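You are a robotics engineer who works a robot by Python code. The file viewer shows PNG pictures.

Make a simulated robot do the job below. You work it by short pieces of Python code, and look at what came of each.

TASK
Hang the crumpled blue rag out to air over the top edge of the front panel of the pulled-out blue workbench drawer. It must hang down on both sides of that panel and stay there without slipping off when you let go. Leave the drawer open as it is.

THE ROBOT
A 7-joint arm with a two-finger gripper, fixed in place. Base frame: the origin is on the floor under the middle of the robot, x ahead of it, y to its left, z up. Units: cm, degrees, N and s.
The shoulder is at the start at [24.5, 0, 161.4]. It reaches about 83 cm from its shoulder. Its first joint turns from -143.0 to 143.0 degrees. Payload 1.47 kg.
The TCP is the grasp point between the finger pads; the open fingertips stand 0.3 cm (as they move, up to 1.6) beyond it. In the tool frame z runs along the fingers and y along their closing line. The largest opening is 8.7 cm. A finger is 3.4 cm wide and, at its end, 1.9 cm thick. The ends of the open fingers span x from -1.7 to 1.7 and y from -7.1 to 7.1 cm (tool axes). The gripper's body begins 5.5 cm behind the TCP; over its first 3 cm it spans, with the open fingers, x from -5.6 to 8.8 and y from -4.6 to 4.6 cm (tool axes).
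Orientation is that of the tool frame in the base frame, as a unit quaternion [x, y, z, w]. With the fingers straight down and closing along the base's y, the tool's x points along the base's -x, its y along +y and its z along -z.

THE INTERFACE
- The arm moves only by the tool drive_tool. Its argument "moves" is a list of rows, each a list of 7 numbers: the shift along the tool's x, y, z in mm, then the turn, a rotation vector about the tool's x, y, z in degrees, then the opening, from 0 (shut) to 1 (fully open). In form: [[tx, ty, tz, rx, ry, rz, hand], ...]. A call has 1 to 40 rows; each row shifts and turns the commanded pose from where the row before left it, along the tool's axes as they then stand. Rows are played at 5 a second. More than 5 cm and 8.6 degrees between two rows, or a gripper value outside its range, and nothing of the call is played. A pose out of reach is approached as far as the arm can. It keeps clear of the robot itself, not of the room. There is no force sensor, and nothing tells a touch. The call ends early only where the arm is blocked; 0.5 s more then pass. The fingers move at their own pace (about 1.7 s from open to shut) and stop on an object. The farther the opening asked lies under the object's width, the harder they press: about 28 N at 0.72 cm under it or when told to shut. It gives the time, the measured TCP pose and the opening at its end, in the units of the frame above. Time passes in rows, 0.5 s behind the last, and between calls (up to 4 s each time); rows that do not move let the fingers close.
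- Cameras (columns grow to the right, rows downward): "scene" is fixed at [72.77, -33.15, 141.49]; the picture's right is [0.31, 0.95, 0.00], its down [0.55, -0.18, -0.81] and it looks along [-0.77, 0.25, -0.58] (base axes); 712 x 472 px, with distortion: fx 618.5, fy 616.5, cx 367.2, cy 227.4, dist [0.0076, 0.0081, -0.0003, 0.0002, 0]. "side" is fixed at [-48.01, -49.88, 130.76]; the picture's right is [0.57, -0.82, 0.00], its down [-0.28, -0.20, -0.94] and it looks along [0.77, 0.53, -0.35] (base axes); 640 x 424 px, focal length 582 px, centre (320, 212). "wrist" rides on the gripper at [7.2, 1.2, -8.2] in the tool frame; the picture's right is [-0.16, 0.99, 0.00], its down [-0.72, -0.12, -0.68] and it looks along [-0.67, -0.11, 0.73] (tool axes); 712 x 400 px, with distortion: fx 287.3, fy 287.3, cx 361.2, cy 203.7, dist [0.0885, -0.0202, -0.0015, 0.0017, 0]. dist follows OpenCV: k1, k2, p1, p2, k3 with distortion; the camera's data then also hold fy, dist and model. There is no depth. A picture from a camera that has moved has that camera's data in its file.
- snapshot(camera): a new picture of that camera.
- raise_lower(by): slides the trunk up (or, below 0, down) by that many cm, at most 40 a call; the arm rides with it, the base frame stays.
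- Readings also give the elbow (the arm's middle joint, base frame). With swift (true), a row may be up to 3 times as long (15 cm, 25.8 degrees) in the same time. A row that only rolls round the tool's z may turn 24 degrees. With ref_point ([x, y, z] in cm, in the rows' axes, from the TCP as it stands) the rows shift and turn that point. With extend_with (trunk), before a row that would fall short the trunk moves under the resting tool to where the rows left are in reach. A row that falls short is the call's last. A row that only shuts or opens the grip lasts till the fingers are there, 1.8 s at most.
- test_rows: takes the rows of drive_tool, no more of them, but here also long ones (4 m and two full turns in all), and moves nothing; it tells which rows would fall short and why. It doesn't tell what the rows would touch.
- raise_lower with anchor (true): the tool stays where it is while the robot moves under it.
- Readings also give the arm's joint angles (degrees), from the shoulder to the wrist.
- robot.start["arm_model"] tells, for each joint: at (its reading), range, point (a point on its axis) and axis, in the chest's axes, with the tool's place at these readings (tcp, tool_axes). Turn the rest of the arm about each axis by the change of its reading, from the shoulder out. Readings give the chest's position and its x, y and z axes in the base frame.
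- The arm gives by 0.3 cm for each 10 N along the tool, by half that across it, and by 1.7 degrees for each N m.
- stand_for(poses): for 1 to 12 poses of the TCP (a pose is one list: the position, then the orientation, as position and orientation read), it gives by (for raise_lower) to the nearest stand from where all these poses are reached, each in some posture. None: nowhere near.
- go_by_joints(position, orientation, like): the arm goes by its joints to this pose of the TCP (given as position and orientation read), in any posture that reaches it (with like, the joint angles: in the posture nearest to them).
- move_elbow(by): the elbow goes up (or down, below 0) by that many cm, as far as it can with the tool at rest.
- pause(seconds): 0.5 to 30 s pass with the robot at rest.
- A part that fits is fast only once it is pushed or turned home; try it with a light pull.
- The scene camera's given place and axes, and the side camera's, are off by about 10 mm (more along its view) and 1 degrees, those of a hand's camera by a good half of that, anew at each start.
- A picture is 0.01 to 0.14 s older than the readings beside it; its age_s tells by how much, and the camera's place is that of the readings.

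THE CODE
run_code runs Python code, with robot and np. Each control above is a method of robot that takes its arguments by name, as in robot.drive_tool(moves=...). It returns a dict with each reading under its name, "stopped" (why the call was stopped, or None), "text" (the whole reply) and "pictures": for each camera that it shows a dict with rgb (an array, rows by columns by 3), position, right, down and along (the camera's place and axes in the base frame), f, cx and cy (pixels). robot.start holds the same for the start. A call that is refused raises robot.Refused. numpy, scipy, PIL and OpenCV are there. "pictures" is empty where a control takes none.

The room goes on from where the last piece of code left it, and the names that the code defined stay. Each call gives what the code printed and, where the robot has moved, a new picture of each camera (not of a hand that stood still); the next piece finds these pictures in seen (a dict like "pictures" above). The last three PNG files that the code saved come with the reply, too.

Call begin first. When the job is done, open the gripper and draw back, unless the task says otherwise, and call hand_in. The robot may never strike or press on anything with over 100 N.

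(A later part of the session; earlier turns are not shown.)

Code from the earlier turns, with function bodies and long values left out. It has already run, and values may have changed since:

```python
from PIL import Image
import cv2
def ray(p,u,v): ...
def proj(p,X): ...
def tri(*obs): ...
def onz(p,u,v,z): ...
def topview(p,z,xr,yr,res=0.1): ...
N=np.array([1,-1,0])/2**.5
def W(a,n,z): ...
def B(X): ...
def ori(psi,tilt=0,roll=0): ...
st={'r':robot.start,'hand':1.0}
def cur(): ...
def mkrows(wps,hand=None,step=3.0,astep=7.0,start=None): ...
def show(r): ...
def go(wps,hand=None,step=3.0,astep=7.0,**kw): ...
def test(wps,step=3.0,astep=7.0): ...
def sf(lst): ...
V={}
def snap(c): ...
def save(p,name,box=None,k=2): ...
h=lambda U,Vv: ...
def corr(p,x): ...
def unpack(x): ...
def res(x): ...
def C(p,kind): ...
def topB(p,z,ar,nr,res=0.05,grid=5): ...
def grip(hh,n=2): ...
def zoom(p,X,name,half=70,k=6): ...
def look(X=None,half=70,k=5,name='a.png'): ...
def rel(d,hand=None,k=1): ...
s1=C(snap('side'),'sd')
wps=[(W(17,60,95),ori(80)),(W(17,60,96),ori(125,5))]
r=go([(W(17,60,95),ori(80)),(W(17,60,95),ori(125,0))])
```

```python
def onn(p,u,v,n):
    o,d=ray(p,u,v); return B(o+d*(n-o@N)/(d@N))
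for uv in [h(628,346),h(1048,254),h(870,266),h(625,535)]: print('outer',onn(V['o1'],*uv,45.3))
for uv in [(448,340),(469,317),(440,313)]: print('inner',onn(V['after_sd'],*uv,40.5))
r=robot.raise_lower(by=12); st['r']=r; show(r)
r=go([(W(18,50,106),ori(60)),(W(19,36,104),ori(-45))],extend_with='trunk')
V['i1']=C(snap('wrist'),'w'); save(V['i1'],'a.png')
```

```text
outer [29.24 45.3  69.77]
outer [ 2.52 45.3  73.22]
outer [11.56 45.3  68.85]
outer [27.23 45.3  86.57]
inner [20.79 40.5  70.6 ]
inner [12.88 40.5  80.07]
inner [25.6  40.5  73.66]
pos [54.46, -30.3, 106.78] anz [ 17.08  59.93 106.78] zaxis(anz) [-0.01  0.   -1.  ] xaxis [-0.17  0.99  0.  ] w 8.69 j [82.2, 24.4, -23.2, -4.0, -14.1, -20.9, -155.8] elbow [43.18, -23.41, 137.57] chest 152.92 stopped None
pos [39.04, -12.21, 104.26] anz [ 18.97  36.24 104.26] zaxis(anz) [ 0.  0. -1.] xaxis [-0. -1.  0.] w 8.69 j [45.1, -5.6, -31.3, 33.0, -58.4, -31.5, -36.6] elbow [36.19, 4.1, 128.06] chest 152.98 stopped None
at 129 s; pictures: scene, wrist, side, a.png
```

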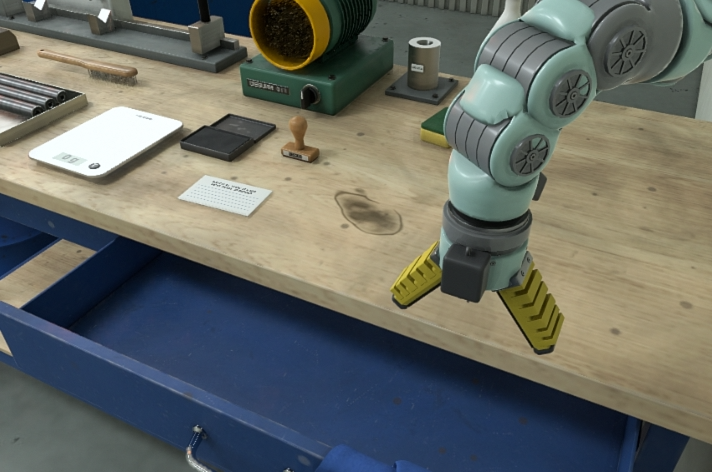

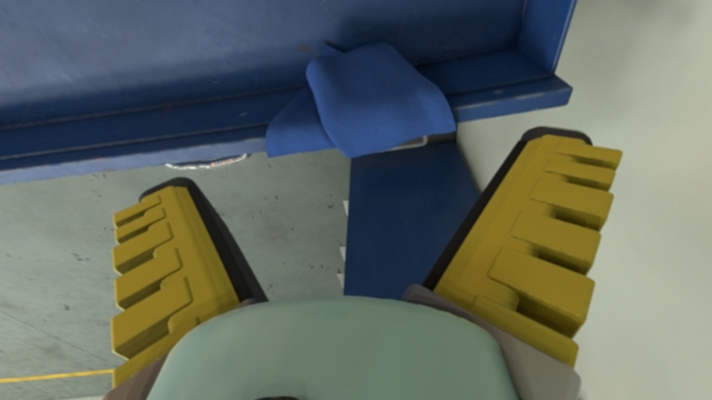

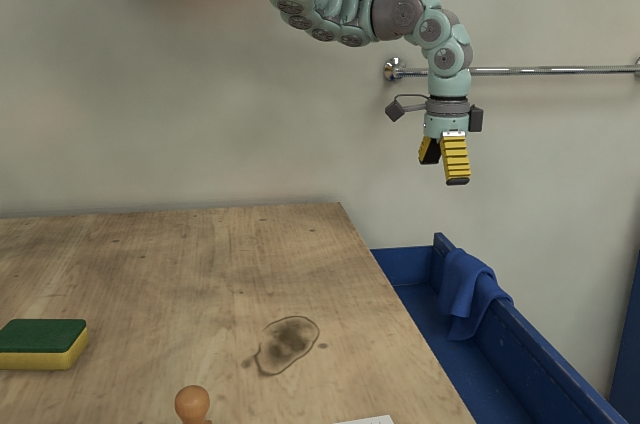

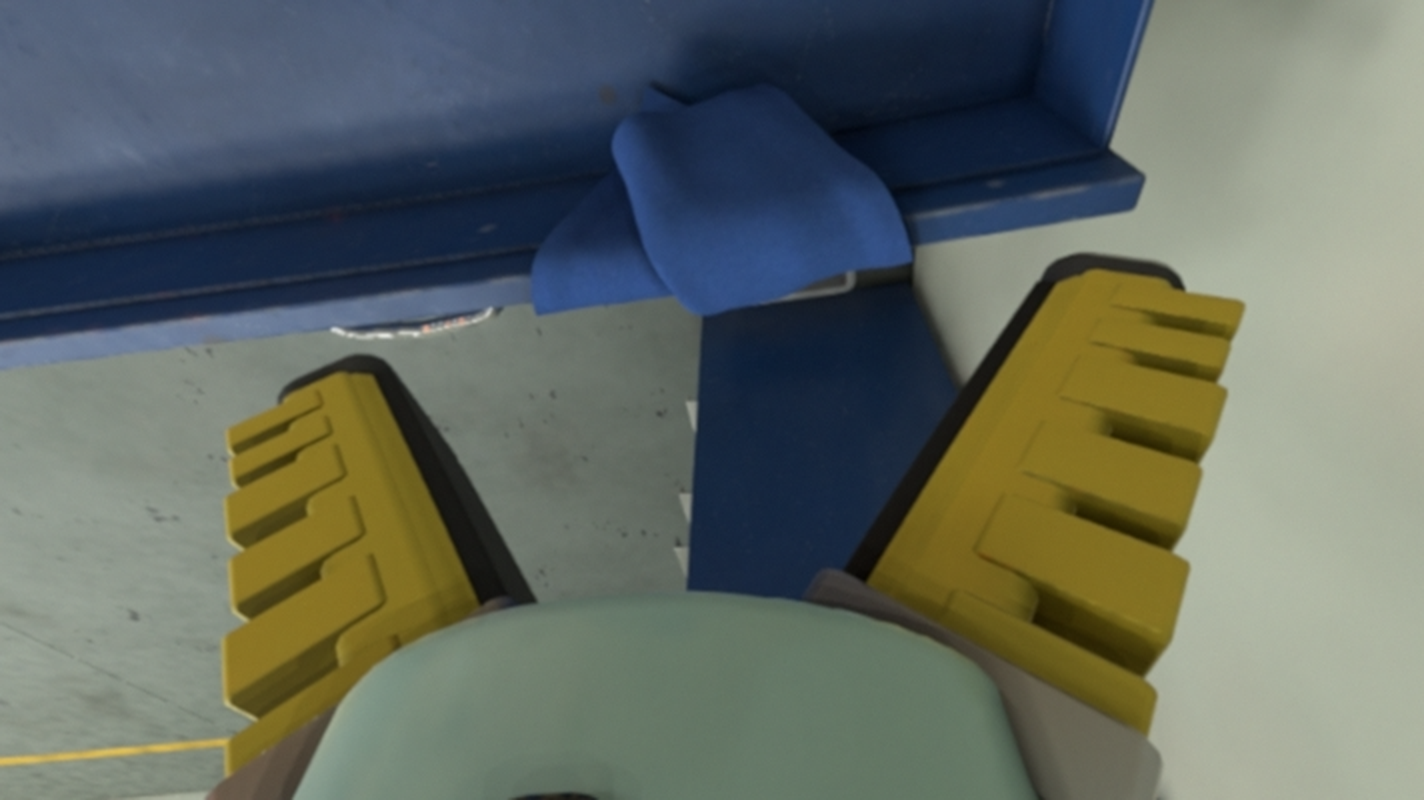

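```python
w_a=snap('wrist'); s_a=snap('side')
r=robot.pause(seconds=30); st['r']=r
w_b=snap('wrist'); s_b=snap('side')
def crop(p,box,k): 
    im=Image.fromarray(p['rgb']).crop(box); return np.array(im.resize((im.width*k,im.height*k),Image.LANCZOS))
Image.fromarray(np.hstack([crop(p,(425,235,525,355),5) for p in (V['after_sd'],s_a,s_b)])).save('a.png')
Image.fromarray(np.hstack([crop(p,(255,25,470,170),3) for p in (w_a,w_b)])).save('b.png')
g=lambda p:cv2.GaussianBlur(p['rgb'][...,2],(0,0),1)
for a_,b_,pts in [(w_a,w_b,[(326,43),(385,44),(308,65),(268,155),(455,130),(350,156)]),(V['after_sd'],s_b,[(448,340),(469,317),(455,250),(440,313)])]:
    p0=np.array(pts,np.float32)[:,None]
    p1,ok,_=cv2.calcOpticalFlowPyrLK(g(a_),g(b_),p0,None,winSize=(15,15),maxLevel=1); print((p1-p0)[:,0].round(2).tolist())
wb,sb=C(w_b,'w'),C(s_b,'sd')
X,e=tri((wb,326,42),(sb,448,340)); print('inner tip',B(X),e)
print('panel corner now',B(tri((wb,568,104),(sb,441,232.3))[0]))
```

```text
[[-0.8299999833106995, -0.23000000417232513], [0.9399999976158142, 1.4600000381469727], [0.36000001430511475, 1.4600000381469727], [0.9399999976158142, -2.25], [0.05000000074505806, 0.3499999940395355], [-0.33000001311302185, -0.25]]
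[[-0.4099999964237213, -0.2199999988079071], [0.009999999776482582, -0.05000000074505806], [-0.20999999344348907, 0.15000000596046448], [0.09000000357627869, -0.25999999046325684]]
inner tip [14.77 37.85 74.64] [0.02, 0.02]
panel corner now [37.75 44.48 85.47]
at 159 s; pictures: scene, wrist, side, a.png, b.png
```

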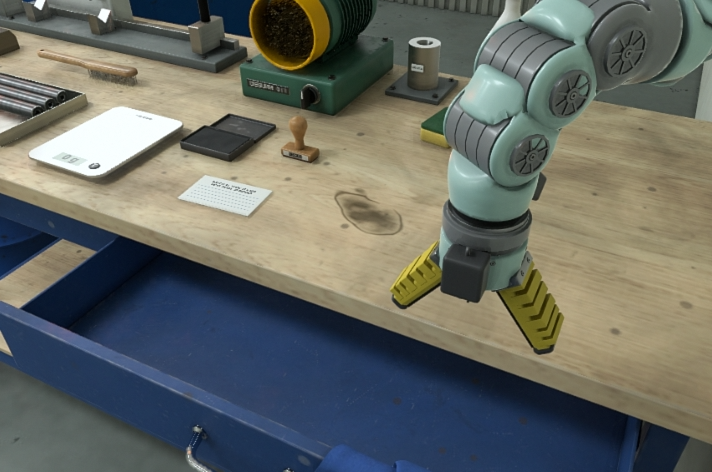

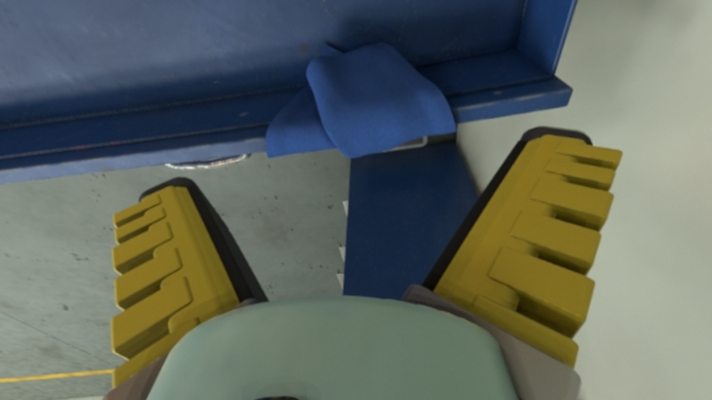

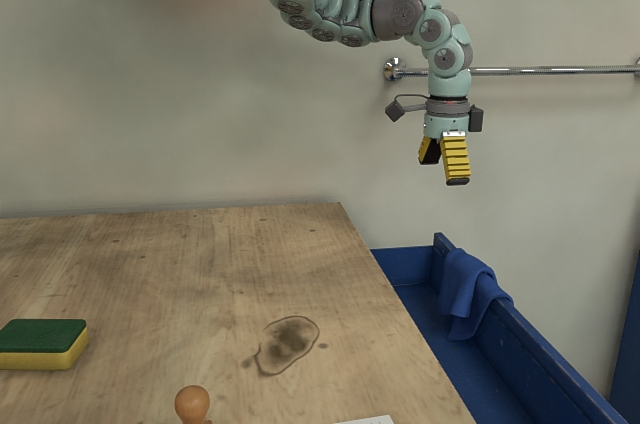

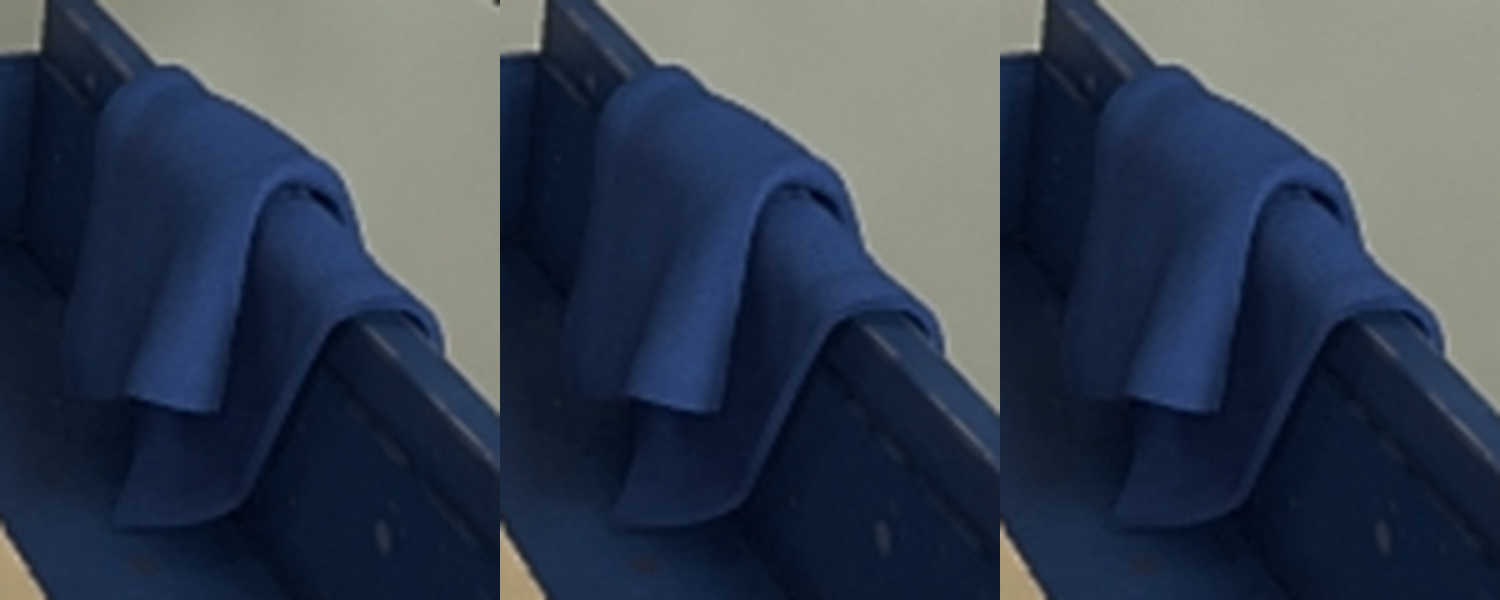

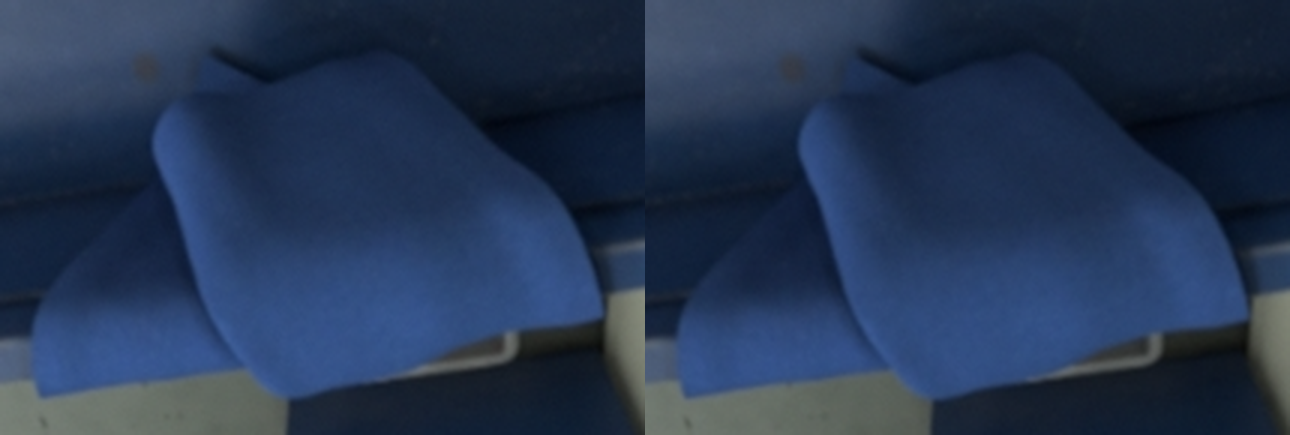

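```python
r=robot.pause(seconds=30); st['r']=r
w_c=snap('wrist'); s_c=snap('side')
def gn(p):
    x=p['rgb'][...,2].astype(np.float32); x=x/x[25:170,255:470].mean()*100
    return cv2.GaussianBlur(np.clip(x,0,255).astype(np.uint8),(0,0),1)
pts=[(326,43),(385,44),(308,65),(268,155),(455,130),(350,156),(568,104)]
for a_,b_ in [(w_a,w_b),(w_b,w_c)]:
    p0=np.array(pts,np.float32)[:,None]
    p1,ok,_=cv2.calcOpticalFlowPyrLK(gn(a_),gn(b_),p0,None,winSize=(15,15),maxLevel=1); print(np.round((p1-p0)[:,0].astype(float),2).tolist())
Image.fromarray(np.hstack([crop(p,(425,235,525,355),5) for p in (V['after_sd'],s_b,s_c)])).save('a.png')
r=robot.raise_lower(by=12); st['r']=r; show(r)
```

```text
[[0.45, 0.34], [0.01, 0.24], [0.32, 0.31], [0.08, 0.28], [0.01, 0.64], [-0.11, 0.29], [-0.01, 0.93]]
[[-0.04, 0.17], [0.29, 0.42], [-0.01, 0.06], [-0.01, 0.21], [0.04, 0.16], [-0.06, 0.12], [-0.04, 0.17]]
pos [38.9, -12.14, 116.08] anz [ 18.92  36.09 116.08] zaxis(anz) [ 0. -0. -1.] xaxis [-0. -1.  0.] w 8.69 j [44.2, -5.5, -30.6, 33.1, -57.6, -32.0, -36.0] elbow [36.05, 3.8, 139.2] chest 164.94 stopped None
at 191 s; pictures: scene, wrist, side, a.png
```

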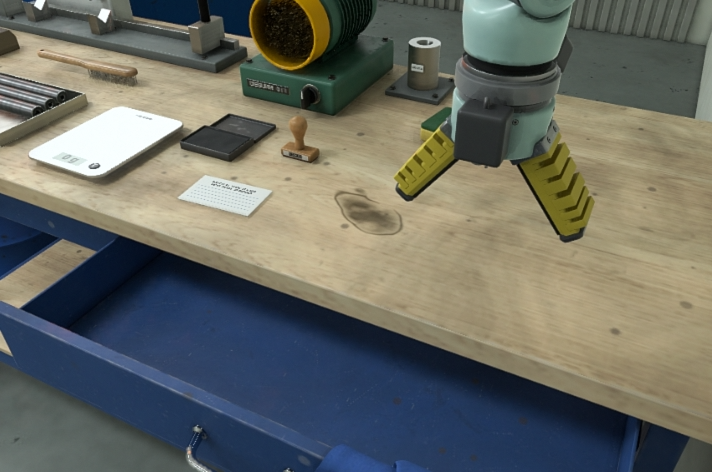

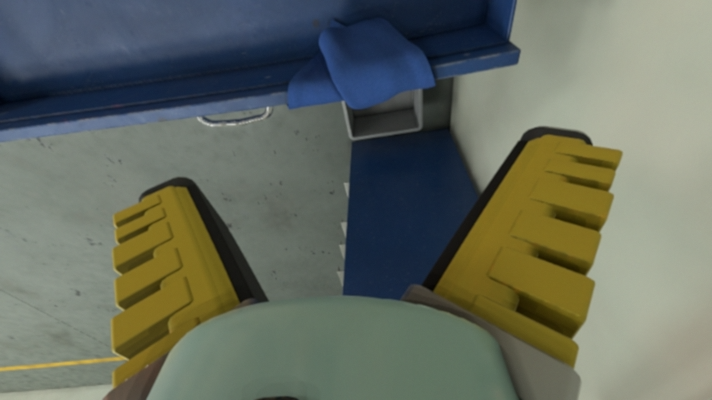

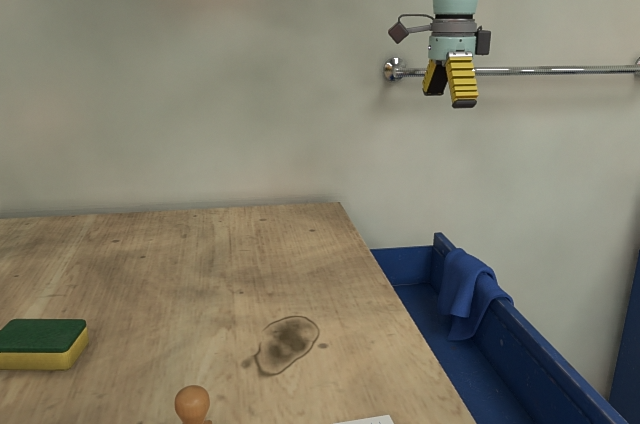

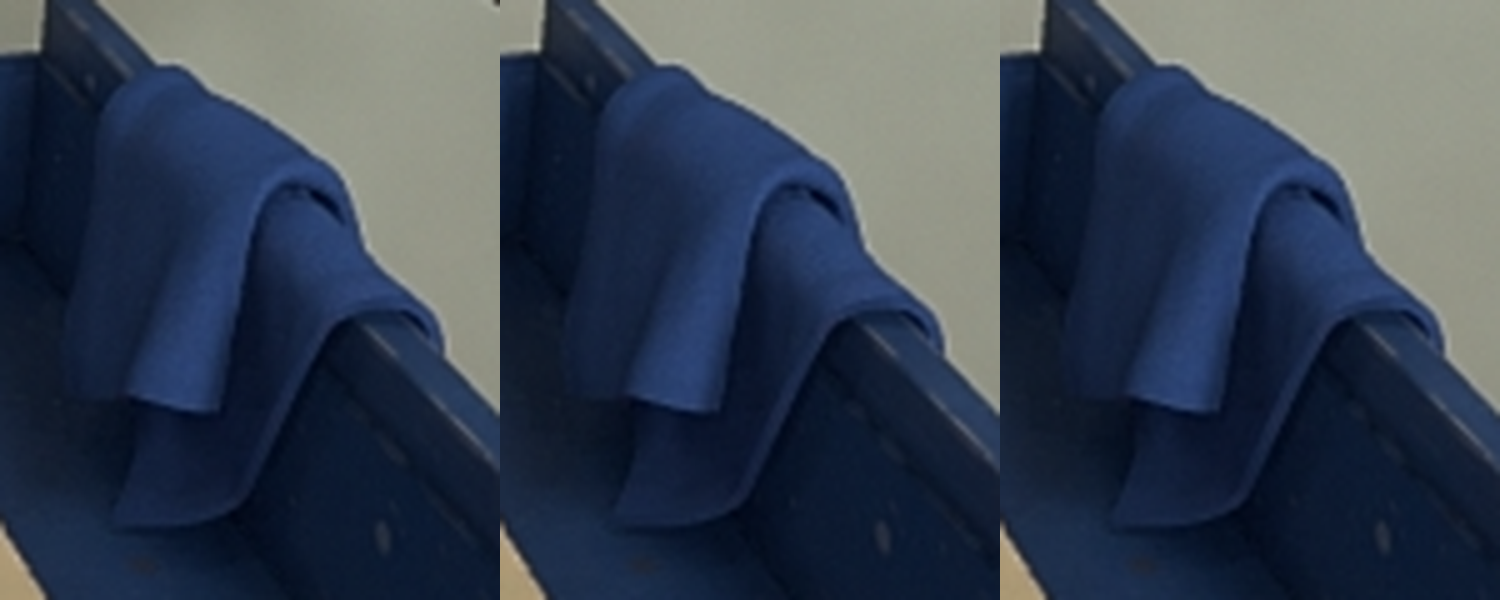

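Request:
hand_in()

```text
Handed in.
```

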